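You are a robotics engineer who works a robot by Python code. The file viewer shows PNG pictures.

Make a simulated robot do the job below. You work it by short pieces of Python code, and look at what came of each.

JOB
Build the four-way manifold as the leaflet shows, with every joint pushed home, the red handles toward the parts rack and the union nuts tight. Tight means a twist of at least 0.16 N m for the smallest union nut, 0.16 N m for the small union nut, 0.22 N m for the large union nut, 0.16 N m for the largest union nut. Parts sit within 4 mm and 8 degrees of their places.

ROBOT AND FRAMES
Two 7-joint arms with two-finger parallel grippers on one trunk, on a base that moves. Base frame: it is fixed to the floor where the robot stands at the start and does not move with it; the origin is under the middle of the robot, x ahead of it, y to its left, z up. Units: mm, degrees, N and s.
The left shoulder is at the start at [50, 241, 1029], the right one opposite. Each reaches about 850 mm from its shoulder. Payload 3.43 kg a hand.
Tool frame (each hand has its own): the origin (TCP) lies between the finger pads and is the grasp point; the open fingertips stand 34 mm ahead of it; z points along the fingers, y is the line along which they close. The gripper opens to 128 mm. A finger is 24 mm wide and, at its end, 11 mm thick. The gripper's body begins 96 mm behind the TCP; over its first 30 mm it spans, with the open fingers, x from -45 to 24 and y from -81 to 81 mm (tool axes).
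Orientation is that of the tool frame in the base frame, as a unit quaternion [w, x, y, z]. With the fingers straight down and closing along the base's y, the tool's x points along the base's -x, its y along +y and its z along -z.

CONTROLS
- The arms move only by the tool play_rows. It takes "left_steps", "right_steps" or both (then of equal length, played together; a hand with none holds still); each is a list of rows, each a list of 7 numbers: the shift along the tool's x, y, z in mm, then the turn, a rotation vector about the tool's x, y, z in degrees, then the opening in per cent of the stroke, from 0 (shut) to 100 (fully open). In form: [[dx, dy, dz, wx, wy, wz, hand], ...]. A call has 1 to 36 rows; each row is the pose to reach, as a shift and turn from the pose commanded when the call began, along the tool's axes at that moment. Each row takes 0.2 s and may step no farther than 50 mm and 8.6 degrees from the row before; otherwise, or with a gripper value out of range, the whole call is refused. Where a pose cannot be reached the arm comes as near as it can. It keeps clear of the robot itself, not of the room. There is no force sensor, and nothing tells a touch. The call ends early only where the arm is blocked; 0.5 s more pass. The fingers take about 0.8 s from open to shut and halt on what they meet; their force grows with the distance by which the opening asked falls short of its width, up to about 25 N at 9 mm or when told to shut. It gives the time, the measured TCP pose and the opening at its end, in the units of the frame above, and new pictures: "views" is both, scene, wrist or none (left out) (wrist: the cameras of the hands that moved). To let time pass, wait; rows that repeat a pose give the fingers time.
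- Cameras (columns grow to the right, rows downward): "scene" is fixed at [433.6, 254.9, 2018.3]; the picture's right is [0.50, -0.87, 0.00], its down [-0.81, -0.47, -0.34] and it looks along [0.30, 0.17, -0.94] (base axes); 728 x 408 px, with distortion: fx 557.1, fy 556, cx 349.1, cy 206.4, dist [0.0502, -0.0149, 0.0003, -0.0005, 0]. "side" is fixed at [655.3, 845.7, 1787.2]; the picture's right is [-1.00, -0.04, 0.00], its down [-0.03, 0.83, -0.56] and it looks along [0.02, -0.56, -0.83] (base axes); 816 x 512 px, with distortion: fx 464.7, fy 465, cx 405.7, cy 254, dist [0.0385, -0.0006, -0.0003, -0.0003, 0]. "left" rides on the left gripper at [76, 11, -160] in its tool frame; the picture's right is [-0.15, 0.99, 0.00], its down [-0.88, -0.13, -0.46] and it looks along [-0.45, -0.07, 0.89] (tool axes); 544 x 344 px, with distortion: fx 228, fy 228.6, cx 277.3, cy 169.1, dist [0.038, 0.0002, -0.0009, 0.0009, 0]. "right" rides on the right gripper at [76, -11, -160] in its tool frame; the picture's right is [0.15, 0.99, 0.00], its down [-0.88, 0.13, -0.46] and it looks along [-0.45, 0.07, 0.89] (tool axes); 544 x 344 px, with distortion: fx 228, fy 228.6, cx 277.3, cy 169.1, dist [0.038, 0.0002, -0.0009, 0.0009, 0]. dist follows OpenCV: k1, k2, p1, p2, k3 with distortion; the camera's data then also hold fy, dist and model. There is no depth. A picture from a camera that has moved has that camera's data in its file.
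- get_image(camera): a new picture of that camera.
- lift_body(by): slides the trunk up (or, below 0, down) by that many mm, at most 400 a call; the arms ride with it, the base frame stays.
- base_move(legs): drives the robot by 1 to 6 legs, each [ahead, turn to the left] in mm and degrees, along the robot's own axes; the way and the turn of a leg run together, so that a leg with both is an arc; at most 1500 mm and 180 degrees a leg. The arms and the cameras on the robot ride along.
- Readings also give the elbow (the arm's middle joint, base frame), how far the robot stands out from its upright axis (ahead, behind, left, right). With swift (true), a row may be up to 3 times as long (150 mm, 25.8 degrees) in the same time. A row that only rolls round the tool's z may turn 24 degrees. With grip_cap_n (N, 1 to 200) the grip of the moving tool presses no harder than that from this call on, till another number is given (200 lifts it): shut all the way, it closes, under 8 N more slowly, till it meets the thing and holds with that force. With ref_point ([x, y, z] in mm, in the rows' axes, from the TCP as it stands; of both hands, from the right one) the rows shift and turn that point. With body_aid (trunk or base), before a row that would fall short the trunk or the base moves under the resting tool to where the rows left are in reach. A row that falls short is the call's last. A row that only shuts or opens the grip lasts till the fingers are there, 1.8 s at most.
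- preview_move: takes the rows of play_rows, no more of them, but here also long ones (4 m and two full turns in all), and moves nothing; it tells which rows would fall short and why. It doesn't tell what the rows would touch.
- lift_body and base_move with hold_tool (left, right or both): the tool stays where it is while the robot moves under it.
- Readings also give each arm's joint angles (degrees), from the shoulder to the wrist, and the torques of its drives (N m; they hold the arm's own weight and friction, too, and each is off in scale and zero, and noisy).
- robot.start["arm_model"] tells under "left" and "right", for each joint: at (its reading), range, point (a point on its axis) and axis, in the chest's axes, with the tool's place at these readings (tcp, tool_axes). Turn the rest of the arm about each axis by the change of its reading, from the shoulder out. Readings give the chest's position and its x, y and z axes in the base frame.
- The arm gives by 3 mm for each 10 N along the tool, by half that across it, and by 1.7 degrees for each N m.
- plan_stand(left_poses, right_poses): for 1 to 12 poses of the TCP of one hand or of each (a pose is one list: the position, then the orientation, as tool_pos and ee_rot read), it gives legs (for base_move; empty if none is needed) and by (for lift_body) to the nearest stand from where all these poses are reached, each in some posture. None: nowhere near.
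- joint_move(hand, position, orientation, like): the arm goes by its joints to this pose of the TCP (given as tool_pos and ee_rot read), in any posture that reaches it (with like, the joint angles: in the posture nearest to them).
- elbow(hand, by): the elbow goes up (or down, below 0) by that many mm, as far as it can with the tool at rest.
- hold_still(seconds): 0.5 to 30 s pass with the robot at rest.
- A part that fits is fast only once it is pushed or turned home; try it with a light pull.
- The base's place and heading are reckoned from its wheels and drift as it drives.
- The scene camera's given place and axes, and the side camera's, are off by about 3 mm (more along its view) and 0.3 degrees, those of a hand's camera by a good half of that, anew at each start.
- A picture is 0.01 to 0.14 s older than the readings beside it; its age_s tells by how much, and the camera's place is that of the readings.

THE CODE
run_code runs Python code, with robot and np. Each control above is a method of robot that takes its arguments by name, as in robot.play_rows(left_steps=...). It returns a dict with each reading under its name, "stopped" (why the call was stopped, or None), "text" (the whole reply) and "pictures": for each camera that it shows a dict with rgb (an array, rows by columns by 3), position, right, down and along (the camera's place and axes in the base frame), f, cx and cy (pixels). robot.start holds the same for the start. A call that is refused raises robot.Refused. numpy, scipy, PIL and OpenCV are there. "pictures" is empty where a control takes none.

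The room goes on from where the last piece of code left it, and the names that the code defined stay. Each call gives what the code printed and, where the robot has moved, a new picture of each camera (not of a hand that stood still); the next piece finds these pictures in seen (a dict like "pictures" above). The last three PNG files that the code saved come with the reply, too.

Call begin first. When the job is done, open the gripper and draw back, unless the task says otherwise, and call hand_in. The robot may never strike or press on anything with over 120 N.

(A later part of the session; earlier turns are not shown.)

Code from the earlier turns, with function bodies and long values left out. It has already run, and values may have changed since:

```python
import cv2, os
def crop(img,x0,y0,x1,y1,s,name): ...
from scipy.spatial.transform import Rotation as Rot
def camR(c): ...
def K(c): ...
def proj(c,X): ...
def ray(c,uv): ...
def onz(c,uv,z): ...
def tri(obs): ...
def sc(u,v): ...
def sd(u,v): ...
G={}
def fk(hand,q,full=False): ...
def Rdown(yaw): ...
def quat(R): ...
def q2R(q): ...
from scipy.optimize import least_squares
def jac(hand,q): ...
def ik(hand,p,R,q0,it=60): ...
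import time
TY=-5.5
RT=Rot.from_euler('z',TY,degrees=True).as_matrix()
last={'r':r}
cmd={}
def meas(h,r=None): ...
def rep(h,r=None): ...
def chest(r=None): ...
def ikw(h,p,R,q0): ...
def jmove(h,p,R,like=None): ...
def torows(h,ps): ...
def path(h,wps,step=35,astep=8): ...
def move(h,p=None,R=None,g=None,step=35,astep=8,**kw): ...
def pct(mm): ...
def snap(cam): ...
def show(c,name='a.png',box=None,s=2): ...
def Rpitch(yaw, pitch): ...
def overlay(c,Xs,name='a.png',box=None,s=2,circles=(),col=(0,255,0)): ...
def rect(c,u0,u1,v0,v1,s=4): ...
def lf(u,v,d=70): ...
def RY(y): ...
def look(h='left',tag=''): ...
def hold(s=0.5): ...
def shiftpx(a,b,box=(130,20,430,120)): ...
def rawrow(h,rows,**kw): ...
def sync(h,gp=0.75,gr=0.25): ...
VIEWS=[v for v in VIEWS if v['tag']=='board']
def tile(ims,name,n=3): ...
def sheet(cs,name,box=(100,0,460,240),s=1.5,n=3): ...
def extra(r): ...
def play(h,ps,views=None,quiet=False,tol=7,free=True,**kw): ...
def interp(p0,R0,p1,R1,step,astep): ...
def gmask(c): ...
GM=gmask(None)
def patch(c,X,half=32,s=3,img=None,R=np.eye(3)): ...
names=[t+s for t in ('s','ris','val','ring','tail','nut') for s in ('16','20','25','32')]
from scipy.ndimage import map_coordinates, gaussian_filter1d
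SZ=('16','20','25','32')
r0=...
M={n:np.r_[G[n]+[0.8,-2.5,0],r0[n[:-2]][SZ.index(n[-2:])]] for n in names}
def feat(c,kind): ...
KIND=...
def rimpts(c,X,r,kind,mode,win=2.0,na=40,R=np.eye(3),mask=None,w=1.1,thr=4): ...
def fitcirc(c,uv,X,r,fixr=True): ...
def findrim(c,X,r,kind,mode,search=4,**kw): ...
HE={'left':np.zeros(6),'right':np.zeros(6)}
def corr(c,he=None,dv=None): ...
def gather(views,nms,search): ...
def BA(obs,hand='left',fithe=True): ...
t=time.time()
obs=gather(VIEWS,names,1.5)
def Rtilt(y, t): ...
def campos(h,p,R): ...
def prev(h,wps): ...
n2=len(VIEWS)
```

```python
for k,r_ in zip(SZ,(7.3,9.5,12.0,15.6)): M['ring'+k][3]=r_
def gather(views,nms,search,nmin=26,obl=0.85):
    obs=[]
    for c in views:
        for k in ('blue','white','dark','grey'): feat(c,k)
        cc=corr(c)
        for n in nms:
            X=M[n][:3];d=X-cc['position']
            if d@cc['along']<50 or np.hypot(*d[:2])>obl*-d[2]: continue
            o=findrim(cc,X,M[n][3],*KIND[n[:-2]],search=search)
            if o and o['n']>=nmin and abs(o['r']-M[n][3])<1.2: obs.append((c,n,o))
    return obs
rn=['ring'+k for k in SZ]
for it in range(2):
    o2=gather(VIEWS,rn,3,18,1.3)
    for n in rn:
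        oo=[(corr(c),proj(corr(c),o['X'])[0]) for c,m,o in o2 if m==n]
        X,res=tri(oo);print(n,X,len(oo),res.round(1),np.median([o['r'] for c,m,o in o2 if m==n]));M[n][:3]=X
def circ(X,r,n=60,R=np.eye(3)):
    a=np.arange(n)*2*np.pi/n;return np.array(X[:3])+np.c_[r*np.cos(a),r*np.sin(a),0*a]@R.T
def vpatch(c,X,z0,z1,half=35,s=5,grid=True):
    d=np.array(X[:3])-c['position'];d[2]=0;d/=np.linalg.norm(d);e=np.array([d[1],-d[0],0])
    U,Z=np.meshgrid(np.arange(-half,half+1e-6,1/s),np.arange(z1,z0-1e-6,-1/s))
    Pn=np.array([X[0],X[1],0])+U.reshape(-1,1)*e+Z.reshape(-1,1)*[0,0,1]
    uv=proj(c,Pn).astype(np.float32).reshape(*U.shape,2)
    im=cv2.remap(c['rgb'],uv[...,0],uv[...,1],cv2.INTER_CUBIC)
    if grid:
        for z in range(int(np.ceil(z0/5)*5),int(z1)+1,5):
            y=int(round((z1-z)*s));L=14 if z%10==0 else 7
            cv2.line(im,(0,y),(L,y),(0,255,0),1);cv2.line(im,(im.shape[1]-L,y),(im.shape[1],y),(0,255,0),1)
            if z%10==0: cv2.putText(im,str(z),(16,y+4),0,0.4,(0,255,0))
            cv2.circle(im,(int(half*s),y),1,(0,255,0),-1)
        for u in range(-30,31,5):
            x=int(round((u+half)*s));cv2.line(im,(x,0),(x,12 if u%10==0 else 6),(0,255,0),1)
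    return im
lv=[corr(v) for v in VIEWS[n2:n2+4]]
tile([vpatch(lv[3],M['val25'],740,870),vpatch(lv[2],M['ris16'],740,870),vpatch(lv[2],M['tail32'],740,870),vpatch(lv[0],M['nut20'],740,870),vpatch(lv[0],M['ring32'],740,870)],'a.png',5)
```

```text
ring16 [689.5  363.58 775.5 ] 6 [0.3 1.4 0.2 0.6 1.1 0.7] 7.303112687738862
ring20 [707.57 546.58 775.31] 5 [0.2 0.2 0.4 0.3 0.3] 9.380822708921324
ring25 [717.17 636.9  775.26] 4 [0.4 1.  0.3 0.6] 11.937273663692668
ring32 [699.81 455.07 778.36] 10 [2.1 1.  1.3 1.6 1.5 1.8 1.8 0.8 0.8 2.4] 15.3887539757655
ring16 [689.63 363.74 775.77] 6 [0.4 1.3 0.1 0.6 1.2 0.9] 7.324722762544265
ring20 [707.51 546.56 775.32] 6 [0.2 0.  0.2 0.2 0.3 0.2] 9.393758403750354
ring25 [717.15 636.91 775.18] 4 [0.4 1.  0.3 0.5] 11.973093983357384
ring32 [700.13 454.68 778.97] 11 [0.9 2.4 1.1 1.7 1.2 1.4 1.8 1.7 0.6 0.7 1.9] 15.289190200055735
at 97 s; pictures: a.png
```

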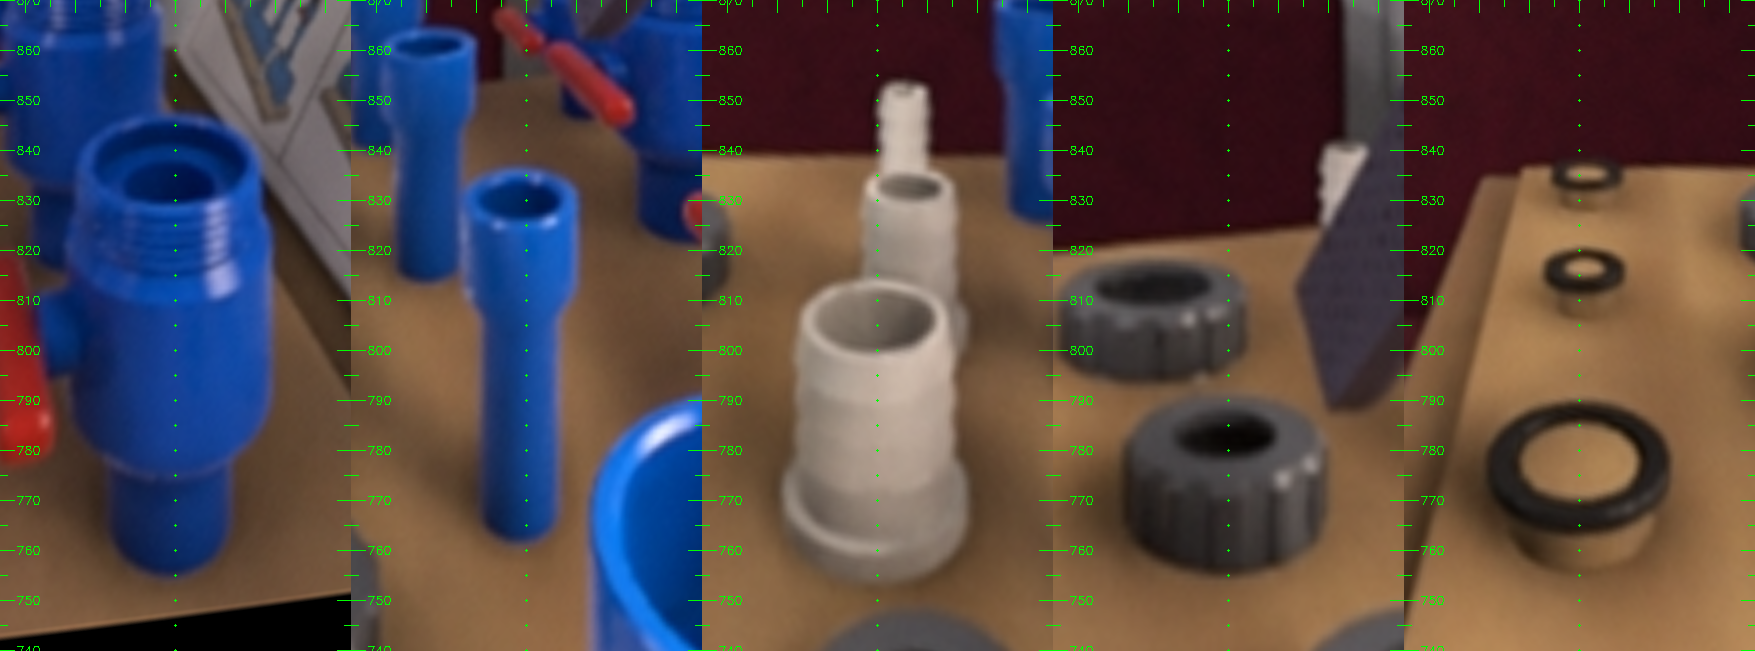

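```python
cmd['right']=meas('right')
pR=np.array([815,0,960.]);RR=Rpitch(90+TY,15)
for q0 in ([30,60,0,90,-39,60,0],[60,60,-80,100,-90,60,0],[-20,100,35,95,-50,60,-100],[0,40,-30,90,0,-40,0]):
    q,e,mg=ikw('right',pR,RR,q0);print(q.round(0),round(e,1),mg.min().round(0),mg.argmin(),chest()[1]@jac('right',q)[3][3]+chest()[0])
```

```text
[ 38.  45. -41.  90. -53.  69. -78.] 0.0 46.0 5 [ 502.97 -303.91 1004.69]
[ 47.  50. -56.  90. -42.  63. -84.] 0.0 52.0 5 [ 509.18 -323.84 1040.33]
[ -66.  144.   25.   91.   37.   60. -140.] 37.8 0.0 0 [ 596.53 -287.15 1265.41]
[ 29.  35. -24.  90. 114. -79. 108.] 0.0 36.0 5 [ 500.97 -265.07  961.21]
at 97 s; pictures: none, as the robot has not moved
```

```python
p1=[800,-100,1100];q,e,mg=ikw('right',p1,RR,[47,50,-56,90,-42,63,-84]);print(q,e)
jmove('right',p1,RR,q);sync('right')
move('right',[815,20,940],RR)
cR=look('right','hdr');overlay(corr(cR),[],'a.png',(100,0,460,240),4,[circ(M['s'+k],M['s'+k][3]) for k in SZ])
```

```text
[ 63.37  63.42 -56.49  88.62 -29.71  76.94 -76.92] 1.3211498988070013e-13
right t 100.7 p [ 800.3 -100.2 1099.3] dp [ 0.3 -0.2 -0.7] dR [-0.12  0.06  0.23] w 128.2 q [ 60.  62. -51.  88. -32.  78. -76.] stop None
right t 102.4 p [814.9  20.1 940.4] dp [-0.1  0.1  0.4] dR [ 0.1  -0.01 -0.22] w 128.2 q [ 48.  48. -62.  89. -40.  59. -88.] stop None
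at 102 s; pictures: scene, right, side, a.png
```

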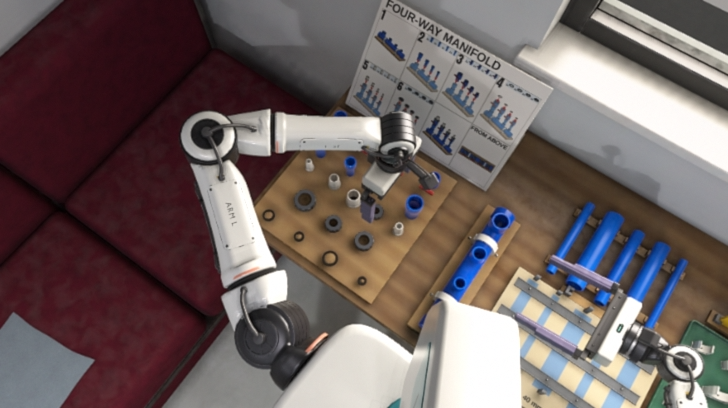

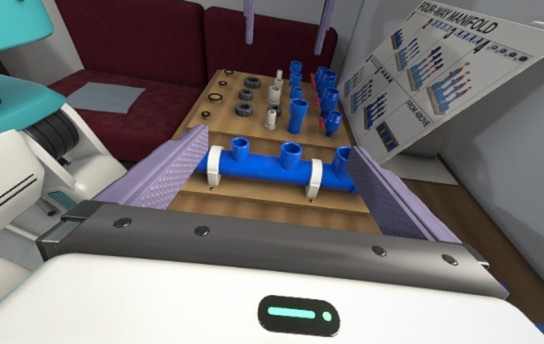

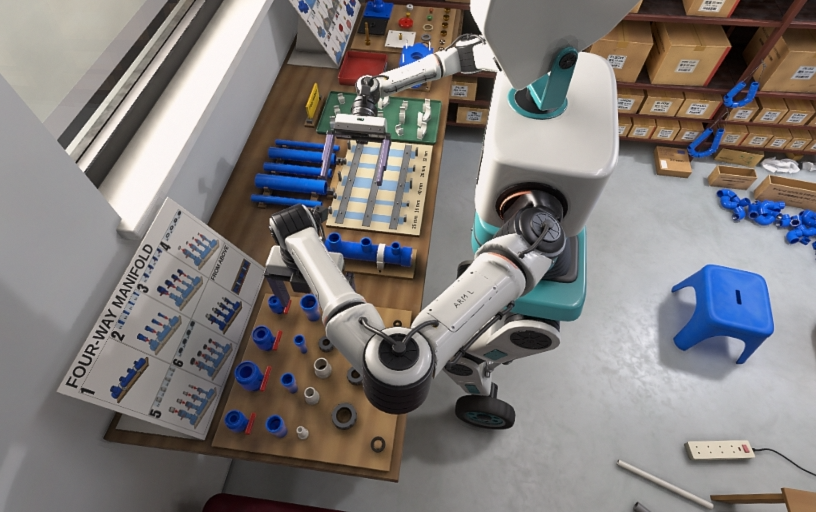

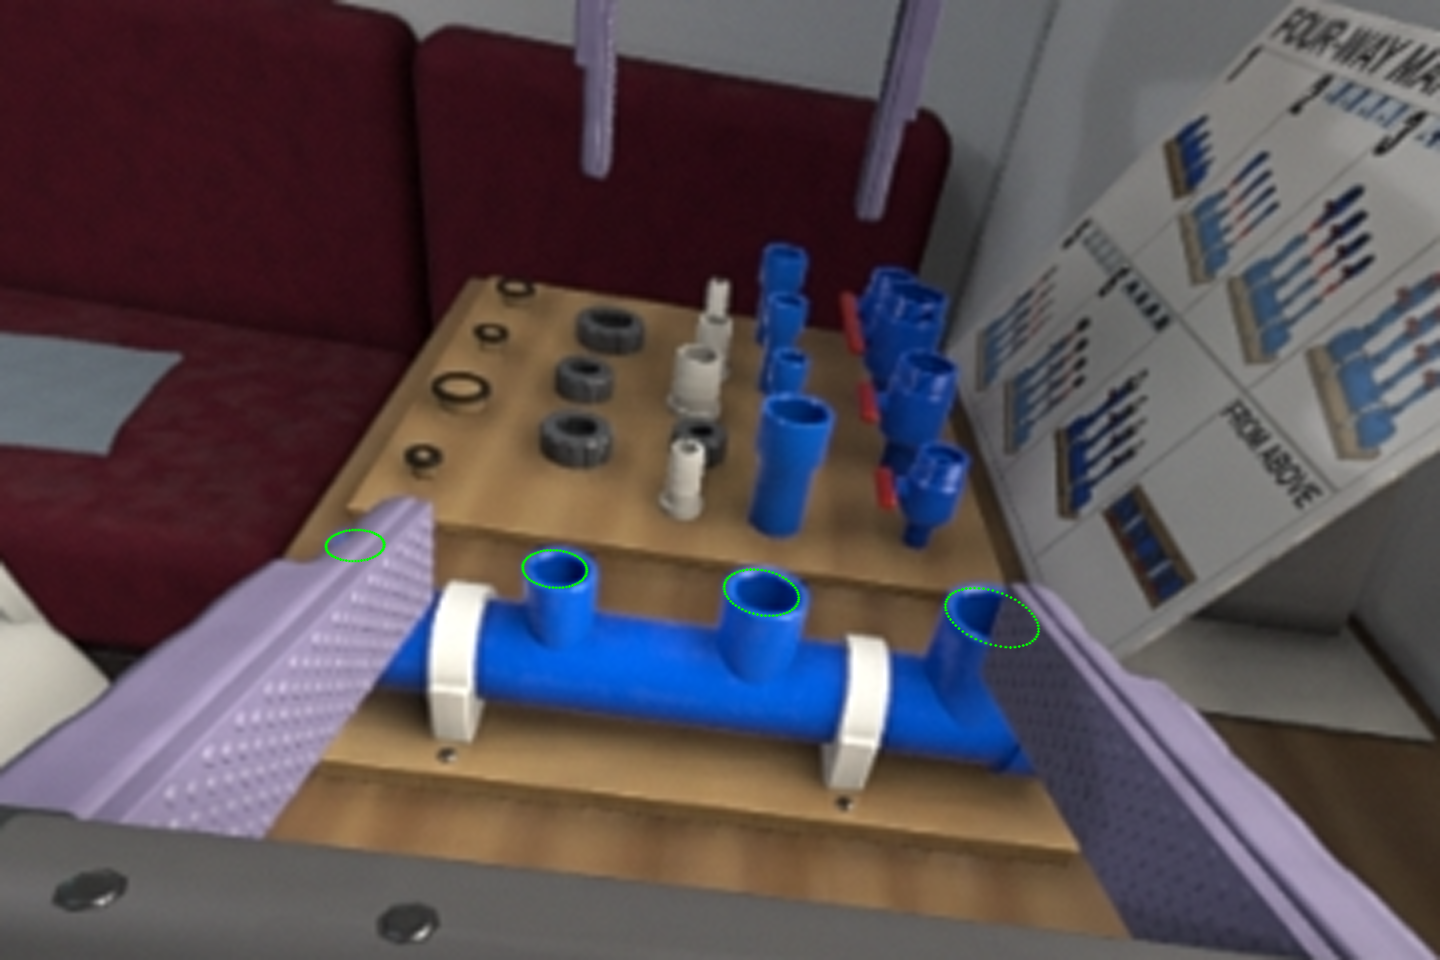

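```python
CT={}
def calc_ct(h):
    vs=[v for v in VIEWS if v['hand']==h]
    ps=[v['tcp'][1].T@(v['position']-v['tcp'][0]) for v in vs];Rs=Rot.from_matrix([v['tcp'][1].T@camR(v).T for v in vs])
    CT[h]=(np.mean(ps,0),Rs.mean().as_matrix());print(CT[h],np.std(ps,0))
calc_ct('left')
Sy=np.diag([1,-1,1.]);CT['right']=(Sy@CT['left'][0],Sy@CT['left'][1]@np.diag([-1,1,1.]))
def look(h='left',tag=''):
    r=robot.get_image(camera=h);c=r['pictures'][h]
    R=Rot.from_matrix(camR(c).T@CT[h][1].T).as_matrix()
    c['tcp']=(c['position']-R@CT[h][0],R);c['cmd']=cmd[h];c['hand']=h;c['tag']=tag;c['id']=len(VIEWS)
    c['w']=last['r'][h+'_grip_width']
    for k in ('blue','white','dark','grey'): feat(c,k)
    VIEWS.append(c);return c
def fmask(cc,w,margin=1.0):
    m=np.ones((344,544),np.uint8);p,R=cc['tcp']
    for sg in (1,-1):
        for (z0,z1,t,hw) in ((34,-20,11,12),(-20,-96,19,15)):
            B=np.array([[x,sg*(w/2+y),z] for x in (-hw-margin,hw+margin) for y in (-margin,t+margin) for z in (z0+margin,z1)])
            cv2.fillConvexPoly(m,cv2.convexHull(np.round(proj(cc,p+B@R.T)).astype(np.int32)),0)
    body=np.array([(0,344),(0,330),(48,290),(75,246),(480,198),(505,205),(505,255),(544,285),(544,344)])
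    if cc['hand']=='right': body[:,0]=555-body[:,0]
    cv2.fillPoly(m,[body],0);return m
def tool(cc,X): return cc['tcp'][1].T@(np.array(X[:3])-cc['tcp'][0])
def see(n,c=None,X=None,r=None,search=3,kind=None,name=None,**kw):
    c=c or look();cc=corr(c);X=M[n][:3] if X is None else X;r=M[n][3] if r is None else r
    mk=fmask(cc,c['w'])
    o=findrim(cc,X,r,*(kind or KIND[n[:-2]]),search=search,mask=mk,**kw)
    if o is None: print('not found',n);return None
    o['tool']=tool(cc,o['X']);o['cc']=cc
    print(' see',n,'X',o['X'],'tool',o['tool'],'r %.2f n %d rms %.2f'%(o['r'],o['n'],o['rms']))
    return o
def zoom(cc,X,circles=(),hw=50,s=5,pts=()):
    u,v=proj(cc,X[:3])[0];x0=int(np.clip(u-hw,0,544-2*hw));y0=int(np.clip(v-hw,0,344-2*hw))
    return overlay(cc,list(pts),None,(x0,y0,x0+2*hw,y0+2*hw),s,circles)
def over(n,h=20,open_=None,y=0,ztr=None):
    X=M[n][:3];p0=cmd['left'][0];z=X[2]+34+h;ztr=ztr or max(p0[2],z)
    wps=[]
    if ztr>p0[2]+1: wps.append(([p0[0],p0[1],ztr],None))
    wps.append(([X[0],X[1],ztr],RY(y),None if open_ is None else pct(open_)))
    if ztr>z+1: wps.append(([X[0],X[1],z],None))
    play('left',path('left',wps))
over('ris32',15,64)
o=see('ris32');cc=o['cc']
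im=cc['rgb'].copy();im[fmask(cc,cc['w'])==0]//=2
d=dict(cc);d['rgb']=im
overlay(d,[cc['tcp'][0]],'a.png',(130,40,430,260),4,[circ(o['X'],o['r'])])
```

```text
(array([  75.9 ,   11.06, -159.26]), array([[-0.15, -0.88, -0.45],
       [ 0.99, -0.13, -0.07],
       [-0.  , -0.46,  0.89]])) [1.11 0.86 0.59]
left t 106.5 p [896.3 346.7 885.4] dp [ 0.44  2.07 -0.76] dR [ 0.34 -0.13 -0.12] w 64.1 q [ 102.   48. -116.   98.  -85.   72.   53.] stop None
 see ris32 X [896.46 345.69 837.16] tool [-0.42  2.51 47.8 ] r 18.20 n 35 rms 0.21
at 107 s; pictures: scene, left, side, a.png
```

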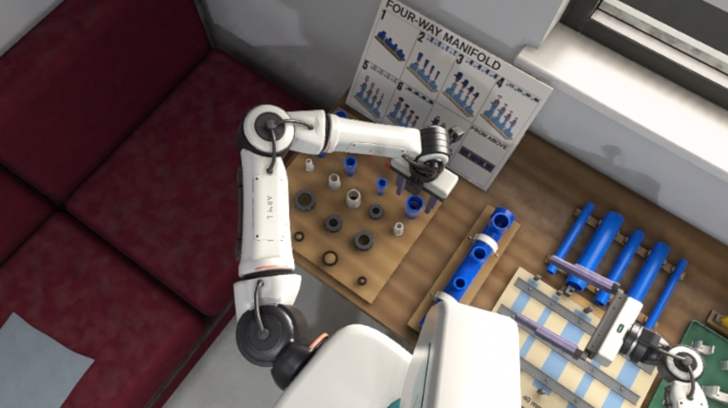

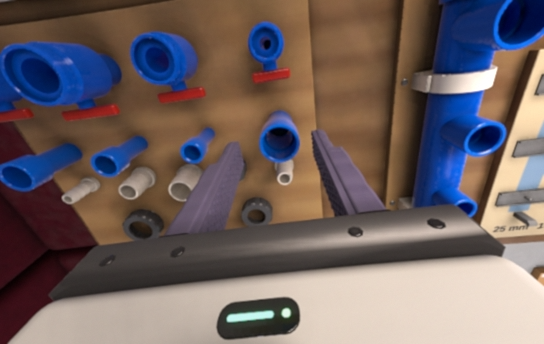

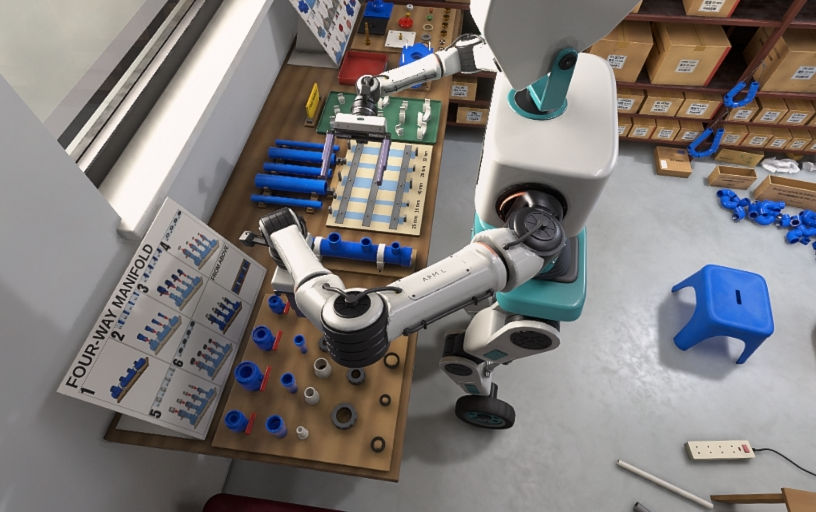

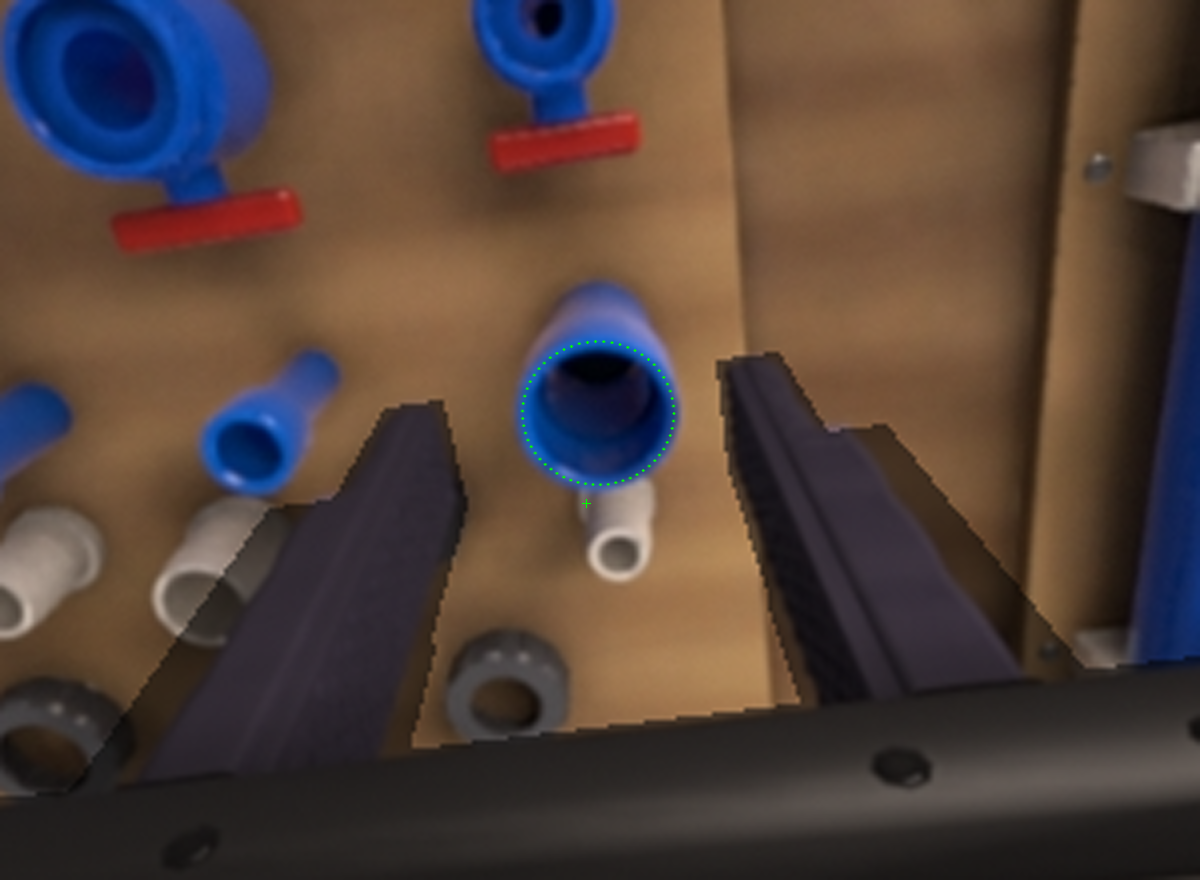

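```python
def rel(d,g=None,R=None,step=12,**kw):
    return move('left',cmd['left'][0]+np.array(d,float),R,g,step=step,**kw)
def settle(): hold(0.5);sync('left',0.5,0.0)
def centre(n,tz,y=0,tolx=0.8,toly=0.7,it=4,off=(0,0),**kw):
    # bring the rim of part n to tool (off,tz)
    o=see(n,**kw)
    for k in range(it):
        d=o['cc']['tcp'][1]@(o['tool']-[off[0],off[1],tz])
        e=o['tool']-[off[0],off[1],tz]
        if abs(e[0])<tolx and abs(e[1])<toly and abs(e[2])<1.5: break
        if abs(d[2])>10:
            p=cmd['left'][0];play('left',path('left',[(p+[d[0],d[1],d[2]*0.2],RY(y)),(p+d,RY(y))],step=12),quiet=True)
        else: rel(d,R=RY(y),quiet=True)
        settle();o=see(n,**kw)
    return o
def grab(cap=200,w=0):
    r=play('left',[(cmd['left'][0],cmd['left'][1],pct(w))]*2,grip_cap_n=cap,free=False);return r
o=centre('ris32',10)
grab()
o=see('ris32');cR=look('right')
tile([zoom(o['cc'],o['X'],[circ(o['X'],o['r'])]),zoom(corr(cR),M['ris32'])],'a.png',2)
```

```text
see ris32 X [896.45 345.69 837.16] tool [-0.42  2.51 47.8 ] r 18.19 n 35 rms 0.21
 see ris32 X [895.81 345.41 837.16] tool [-0.74  0.43  9.44] r 18.07 n 38 rms 0.22
left t 109.4 p [895.8 345.8 845. ] dp [ 0.41  0.73 -0.73] dR [-0.07  0.35 -0.09] w 38.3 q [  99.   46. -119.   96.  -86.   67.   53.] stop None
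 see ris32 X [896.11 345.22 837.16] tool [-0.61  0.17  9.13] r 17.86 n 20 rms 0.25
at 109 s; pictures: scene, left, side, a.png
```

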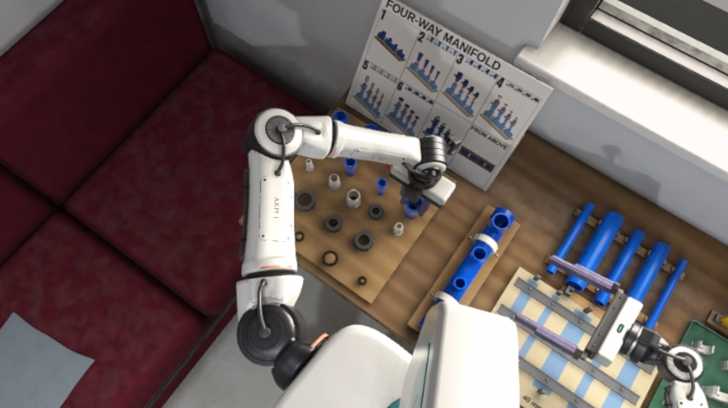

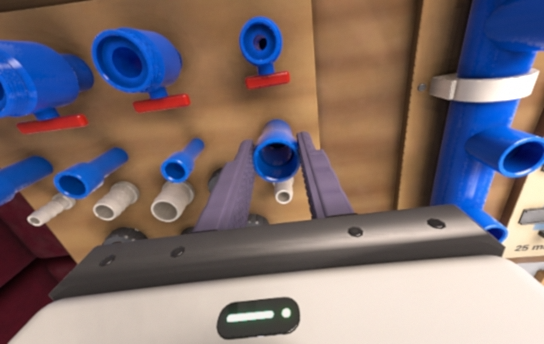

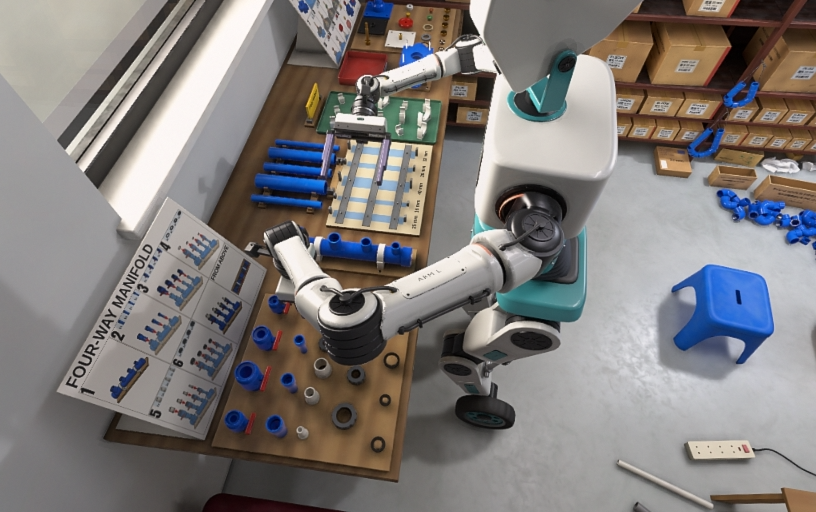

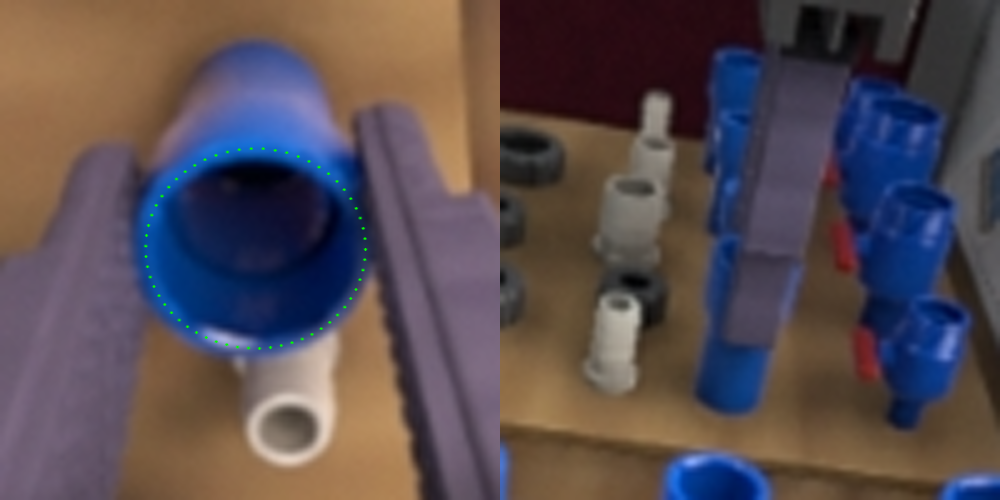

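```python
INH={'tool':o['tool'].copy()}
p=cmd['left'][0];play('left',path('left',[(p+[0,0,25],None,None,6),(p+[0,0,110],None,None,25)]))
def held(n,tz=None,r=None,kind=None,search=2,c=None):
    c=c or look();cc=corr(c);t=INH['tool'].copy()
    if tz is not None: t[2]=tz
    o=see(n,c,X=cc['tcp'][0]+cc['tcp'][1]@t,r=r,search=search,kind=kind);return o
o=held('ris32')
def rview(k,z,dy=105,pitch=8,dx=0):
    X=M['s'+k][:3];p=np.r_[X[:2],z]+RT@np.array([dx,-dy,0]);move('right',p,Rpitch(90+TY,pitch))
rview('32',880,dx=-10)
S=M['s32'][:3];move('left',[S[0],S[1],cmd['left'][0][2]],RY(0));settle()
cL=look();cR=look('right')
tile([zoom(corr(cL),S,[circ(S,18.2)],60),zoom(corr(cR),S+[0,0,20],[circ(S,18.2)],60)],'a.png',2)
```

```text
left t 111.6 p [896.8 345.8 959.1] dp [1.41 0.73 3.37] dR [-0.07  0.23 -0.09] w 38.3 q [ 111.   48. -114.   99.  -78.   80.   51.] stop None
 see ris32 X [896.24 344.51 949.94] tool [-0.15  0.74  9.13] r 18.04 n 19 rms 0.29
right t 113.0 p [929.2  56.9 881.7] dp [1.13 1.68 1.7 ] dR [ 0.19 -0.17 -0.12] w 128.2 q [  54.   18.  -60.   39.  -39.   76. -105.] stop None
left t 114.7 p [947.8 158.6 958.1] dp [-0.29 -0.18 -0.16] dR [ 0.11 -0.01 -0.  ] w 38.3 q [ 102.   14. -108.   66.  -73.   82.   54.] stop None
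at 115 s; pictures: scene, right, left, side, a.png
```

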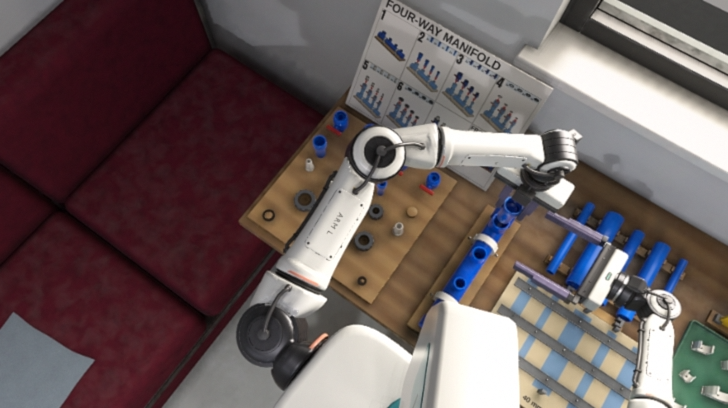

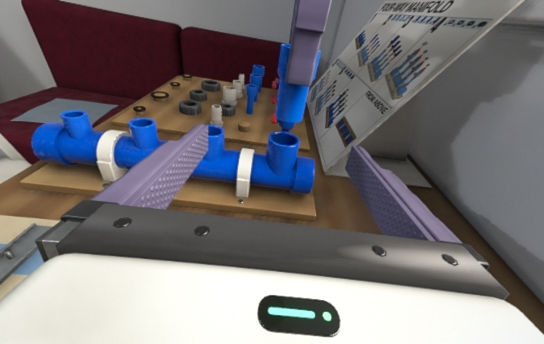

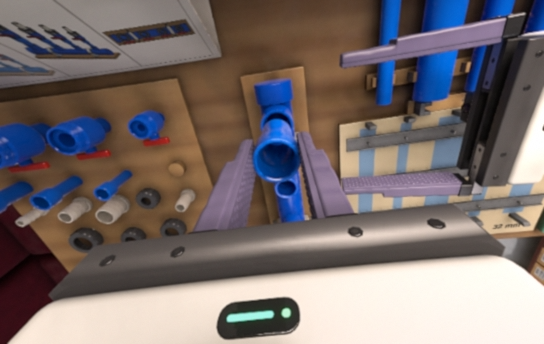

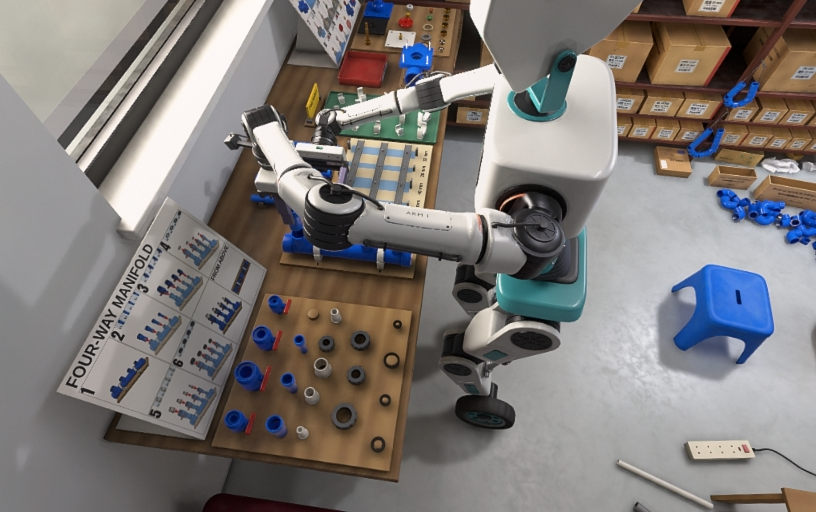

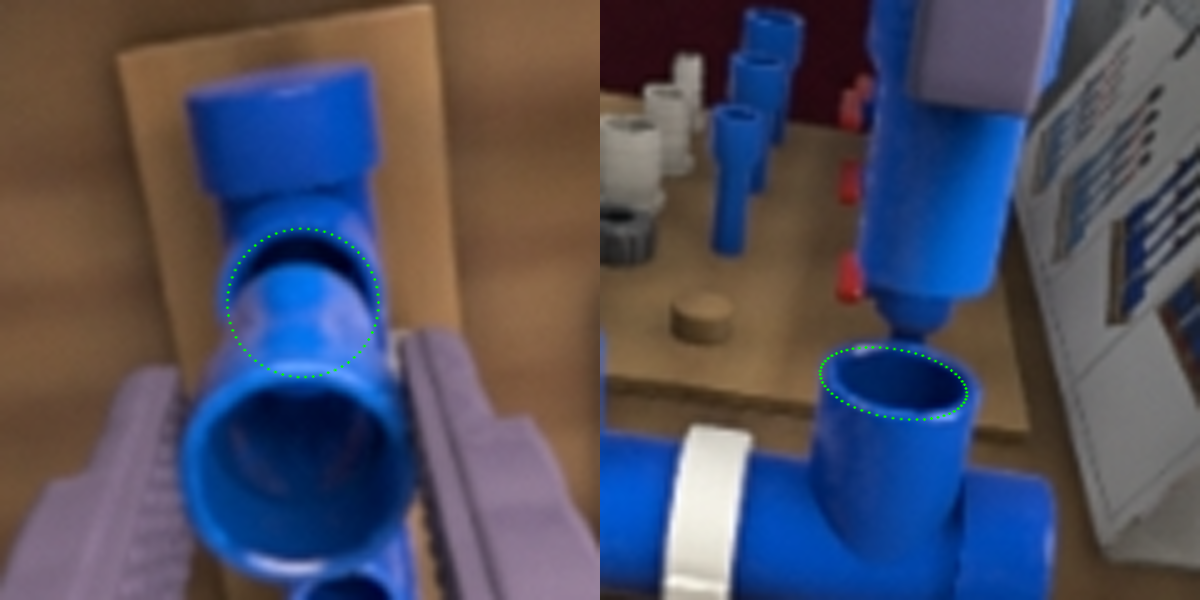

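```python
BZ=764.8
def localize(c,lms,verbose=True,search=2):
    c['dv']=np.zeros(6);cc=corr(c);mk=fmask(cc,c['w']);ob=[]
    if c['hand']=='left' and INH.get('len'):
        p,R=cc['tcp'];t=INH['tool']
        pts_=np.vstack([circ(p+R@(t+[0,0,z]),r_+1.0,24,R) for z,r_ in INH['shape']])
        cv2.fillConvexPoly(mk,cv2.convexHull(np.round(proj(cc,pts_)).astype(np.int32)),0)
    for n in lms:
        X=M[n][:3];d=X-cc['position']
        if d@cc['along']<50 or np.hypot(*d[:2])>1.1*-d[2]: continue
        o=findrim(cc,X,M[n][3],*KIND[n[:-2]],search=search,mask=mk)
        if o and o['n']>=16 and abs(o['r']-M[n][3])<0.8: ob.append((n,o))
    def f(dv):
        c2=corr(c,None,dv);res=[]
        for n,o in ob:
            Q=onz(c2,o['uv'],M[n][2]);res.append((np.linalg.norm(Q[:,:2]-M[n][:2],axis=1)-M[n][3])/0.8)
        return np.r_[np.concatenate(res+[np.zeros(0)]),dv/[.6,.6,.6,.1,.1,.1]]
    s=least_squares(f,np.zeros(6),loss='soft_l1');c['dv']=s.x
    if verbose: print(' loc',s.x,[(n,int(o['n'])) for n,o in ob])
    return corr(c)
INH.update(tool=np.array([-0.4,0.4,9.1]),len=72.4,shape=[(0,20),(27,20),(72.4,16)])
LM=[n for n in names if n!='ris32' and not n.startswith('ring')]
move('left',[S[0],S[1],936],RY(0),step=10);settle()
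cL=look();cc=localize(cL,LM);p,R=cc['tcp']
tip=p+R@(INH['tool']+[0,0,INH['len']]);print('tip-socket',RT.T@(tip-S),'axis',R[:,2]*100)
cR=look('right')
tile([zoom(cc,S,[circ(S,18.2),circ(tip,16)],40,7),vpatch(corr(cR),S,830,910-1/7,40-1/14,7)],'a.png',2)
```

```text
left t 116.0 p [947.  157.6 935. ] dp [-1.09 -1.18 -1.  ] dR [ 0.11 -0.01 -0.  ] w 38.3 q [ 100.   14. -109.   66.  -74.   80.   54.] stop None
 loc [-0.31 -0.02 -0.03 -0.09  0.05  0.03] [('s25', 40), ('val16', 35), ('tail20', 40), ('nut16', 36)]
tip-socket [-0.66 -1.08  5.35] axis [  -0.11   -0.03 -100.  ]
at 117 s; pictures: scene, left, side, a.png
```

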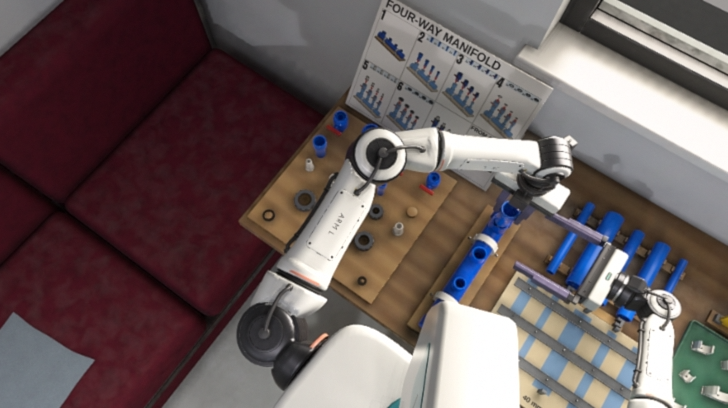

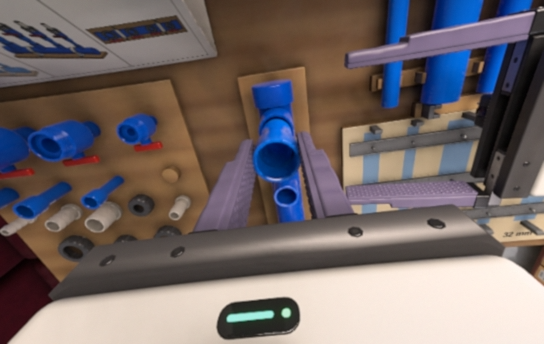

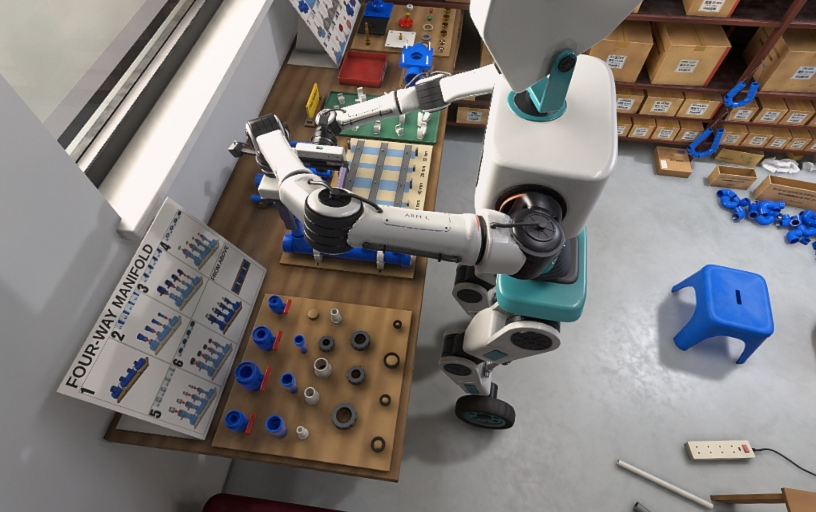

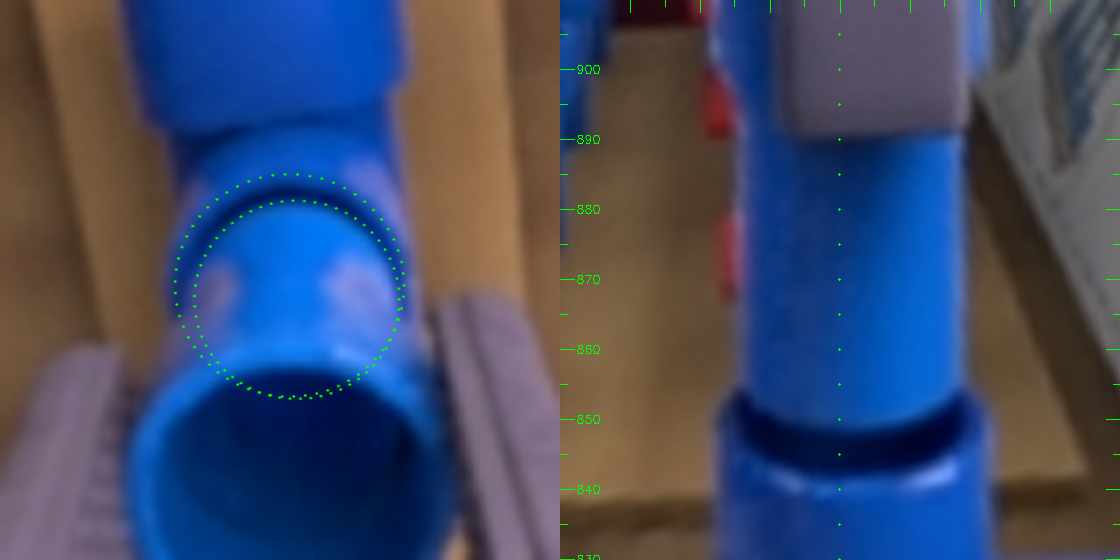

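```python
def tq(h='left'): return np.array(last['r'][h+'_joint torques'])
def force(t0,h='left'):
    q=np.array(last['r'][h+'_joint angles']);J=jac(h,q)[2];Jp=J[:3]/1000.
    F=np.linalg.lstsq(Jp.T[:6],-(tq(h)-t0)[:6],rcond=None)[0];return chest()[1]@F
t0=tq();p=cmd['left'][0];d=RT@np.array([0.3,1.0,0])
play('left',path('left',[(p+d,None),(p+d+[0,0,-11],None,None,2)]),free=False);hold(0.5);rep('left');print(force(t0))
def both(S,z0=830,z1=910,name='a.png',circles=()):
    cL=look();cR=look('right')
    tile([zoom(corr(cL),S,circles,40,7),vpatch(corr(cR),S,z0,z0+80-1/7,40-1/14,7)],name,2);return cL,cR
both(S);
```

```text
left t 118.2 p [949.2 159.1 923.4] dp [ 1.02 -0.06 -0.52] dR [ 0.09 -0.   -0.  ] w 38.3 q [  99.   14. -109.   66.  -75.   78.   54.] stop None
left t 118.7 p [949.4 159.1 923.4] dp [ 1.22 -0.06 -0.52] dR [ 0.09 -0.   -0.  ] w 38.3 q [  99.   14. -109.   66.  -75.   78.   54.] stop None
[-0.13  0.95  0.32]
at 119 s; pictures: scene, left, side, a.png
```

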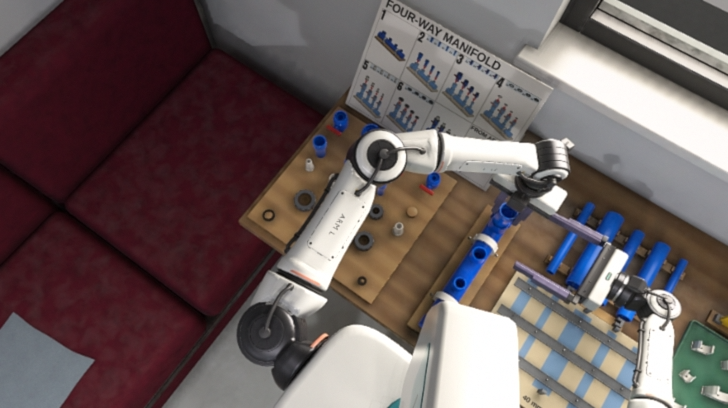

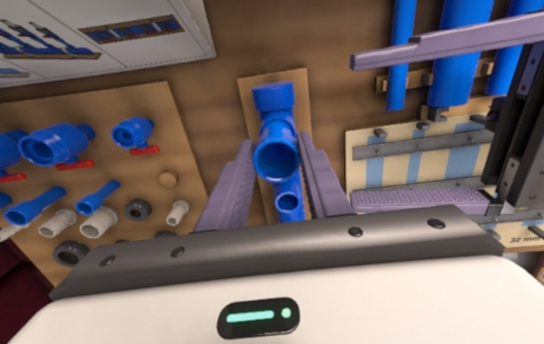

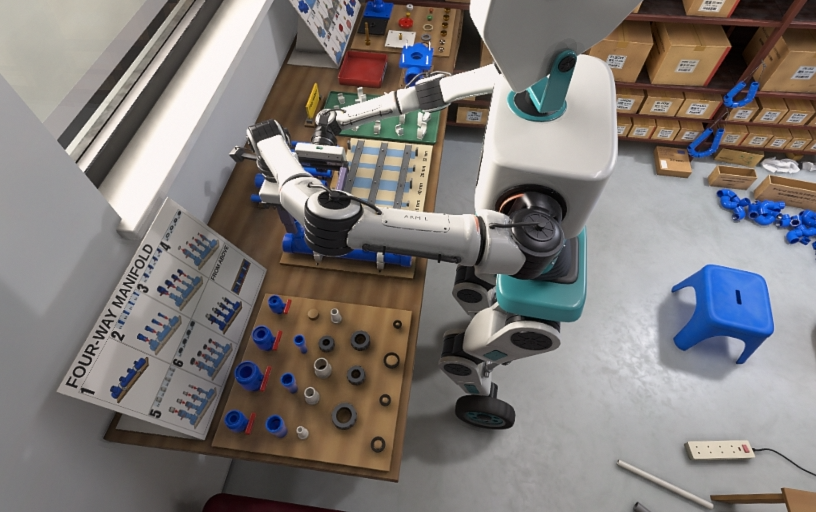

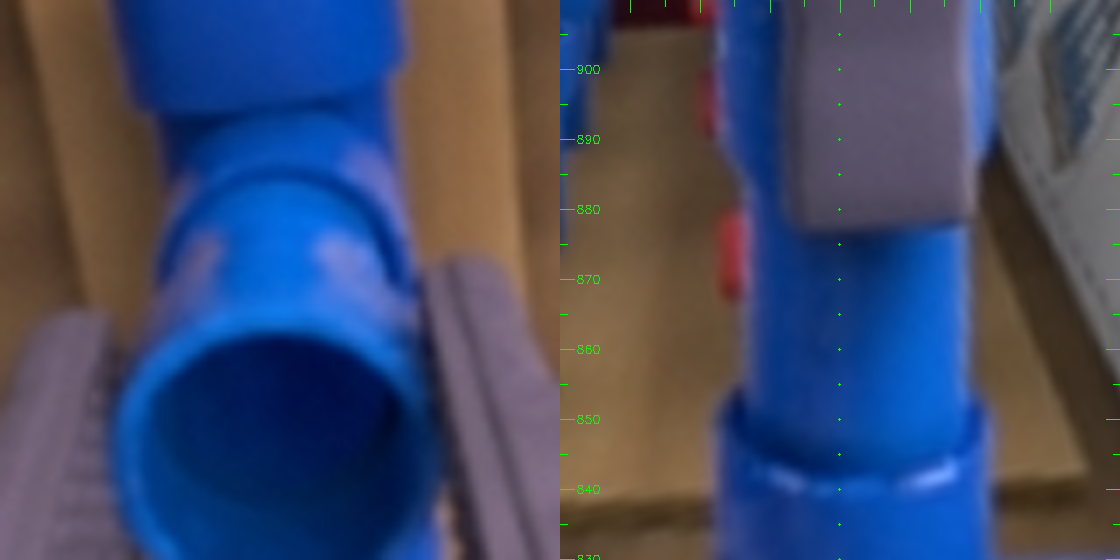

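```python
def slip(n,c):
    # depth of the held rim in the tool frame, taking its x as unchanged
    cc=corr(c);p,R=cc['tcp'];t=INH['tool']
    o=findrim(cc,p+R@t,M[n][3],*KIND[n[:-2]],search=3,mask=fmask(cc,c['w']))
    return None if o is None else np.r_[tool(cc,o['X'])-t,o['r']]
def push(n,steps,step=2,Fmax=35):
    for dz in steps:
        p=cmd['left'][0];play('left',path('left',[(p+[0,0,-dz],None,None,step)]),free=False,quiet=True,tol=16);hold(0.5)
        c=look();F=force(t0);pm=meas('left')[0]
        print('cmd z %.1f read %.1f cam %.1f'%(cmd['left'][0][2],pm[2],corr(c)['tcp'][0][2]),'dxy',(pm-cmd['left'][0])[:2],'F',F,'slip',slip(n,c))
        if abs(F[2])>Fmax: break
push('ris32',[4,4,4,4,3,3])
both(S);
```

```text
cmd z 919.9 read 920.3 cam 921.0 dxy [0.02 0.34] F [ 0.42  0.12 -0.1 ] slip [ 0.1  -0.23  0.   17.8 ]
cmd z 915.9 read 915.4 cam 916.1 dxy [-0.48 -0.86] F [-0.02  0.92  0.87] slip [ 0.03 -0.24  0.   17.82]
cmd z 911.9 read 912.0 cam 912.2 dxy [ 0.32 -0.66] F [0.34 0.   0.03] slip [ 0.12 -0.4   0.   17.73]
cmd z 907.9 read 908.0 cam 908.9 dxy [ 0.62 -0.26] F [-0.19  0.02  0.63] slip [ 0.08 -0.44  0.   17.75]
cmd z 904.9 read 908.1 cam 908.1 dxy [ 0.32 -1.36] F [-2.24  1.66  7.75] slip [ 0.11 -0.45 -0.   17.79]
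cmd z 901.9 read 908.1 cam 908.2 dxy [ 0.32 -1.36] F [-2.91  2.32 14.15] slip [ 0.12 -0.49 -0.   17.74]
at 126 s; pictures: scene, left, side, a.png
```

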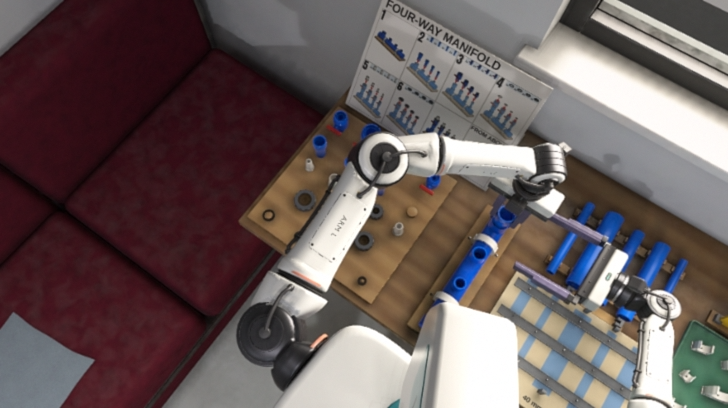

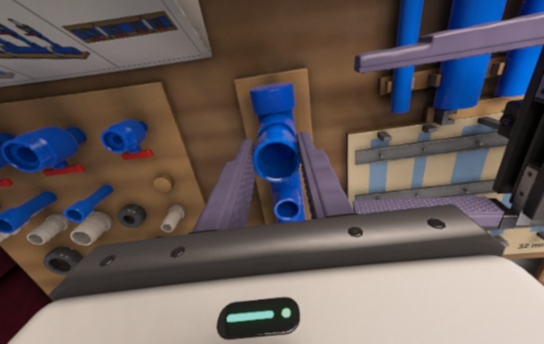

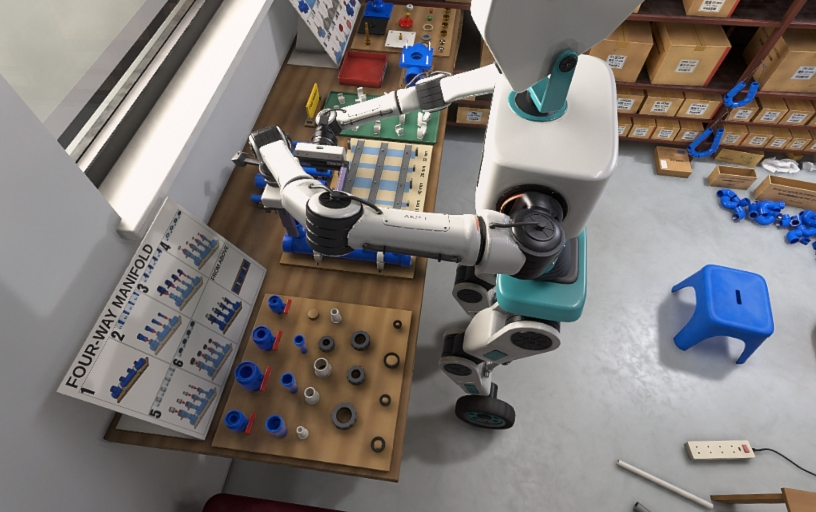

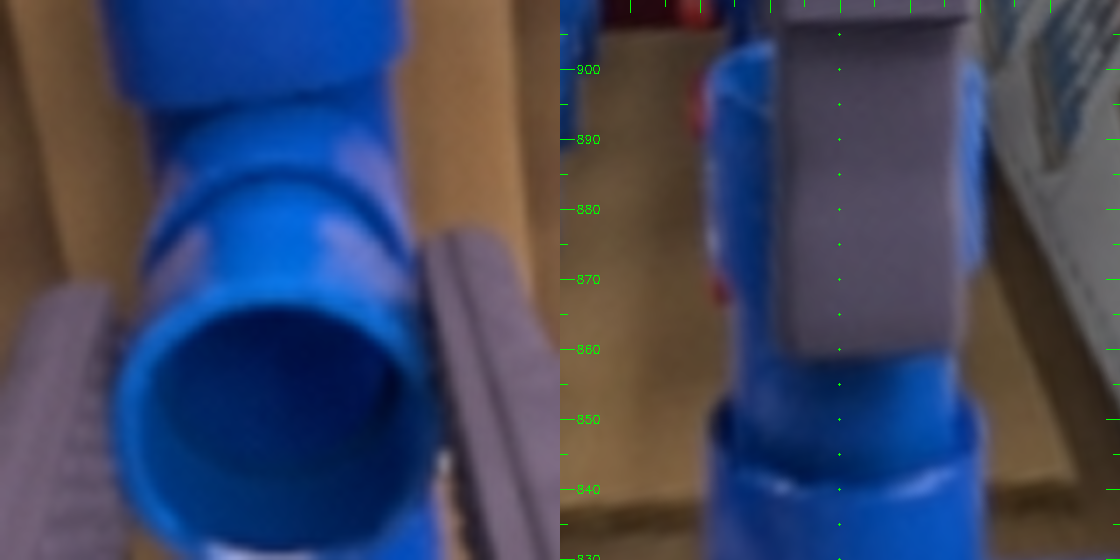

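```python
push('ris32',[2.5,2.5]);print('pull');push('ris32',[-9,-3,-2])
```

```text
cmd z 899.4 read 908.1 cam 908.1 dxy [ 0.22 -1.36] F [-1.77  3.9  20.36] slip [ 0.14 -0.57  0.   17.74]
cmd z 896.9 read 908.1 cam 908.1 dxy [ 0.32 -1.36] F [-3.81  4.38 24.77] slip [ 0.08 -0.44 -0.   17.79]
pull
cmd z 905.9 read 908.1 cam 908.1 dxy [ 0.22 -1.36] F [-0.41  1.32  5.49] slip [ 0.13 -0.5  -0.   17.78]
cmd z 908.9 read 908.1 cam 908.1 dxy [ 0.32 -1.26] F [-2.46 -0.2  -1.77] slip [ 0.15 -0.47 -0.   17.74]
cmd z 910.9 read 908.1 cam 908.1 dxy [ 0.32 -1.26] F [-1.06 -2.22 -6.14] slip [ 0.16 -0.52 -0.   17.75]
at 132 s; pictures: scene, side
```

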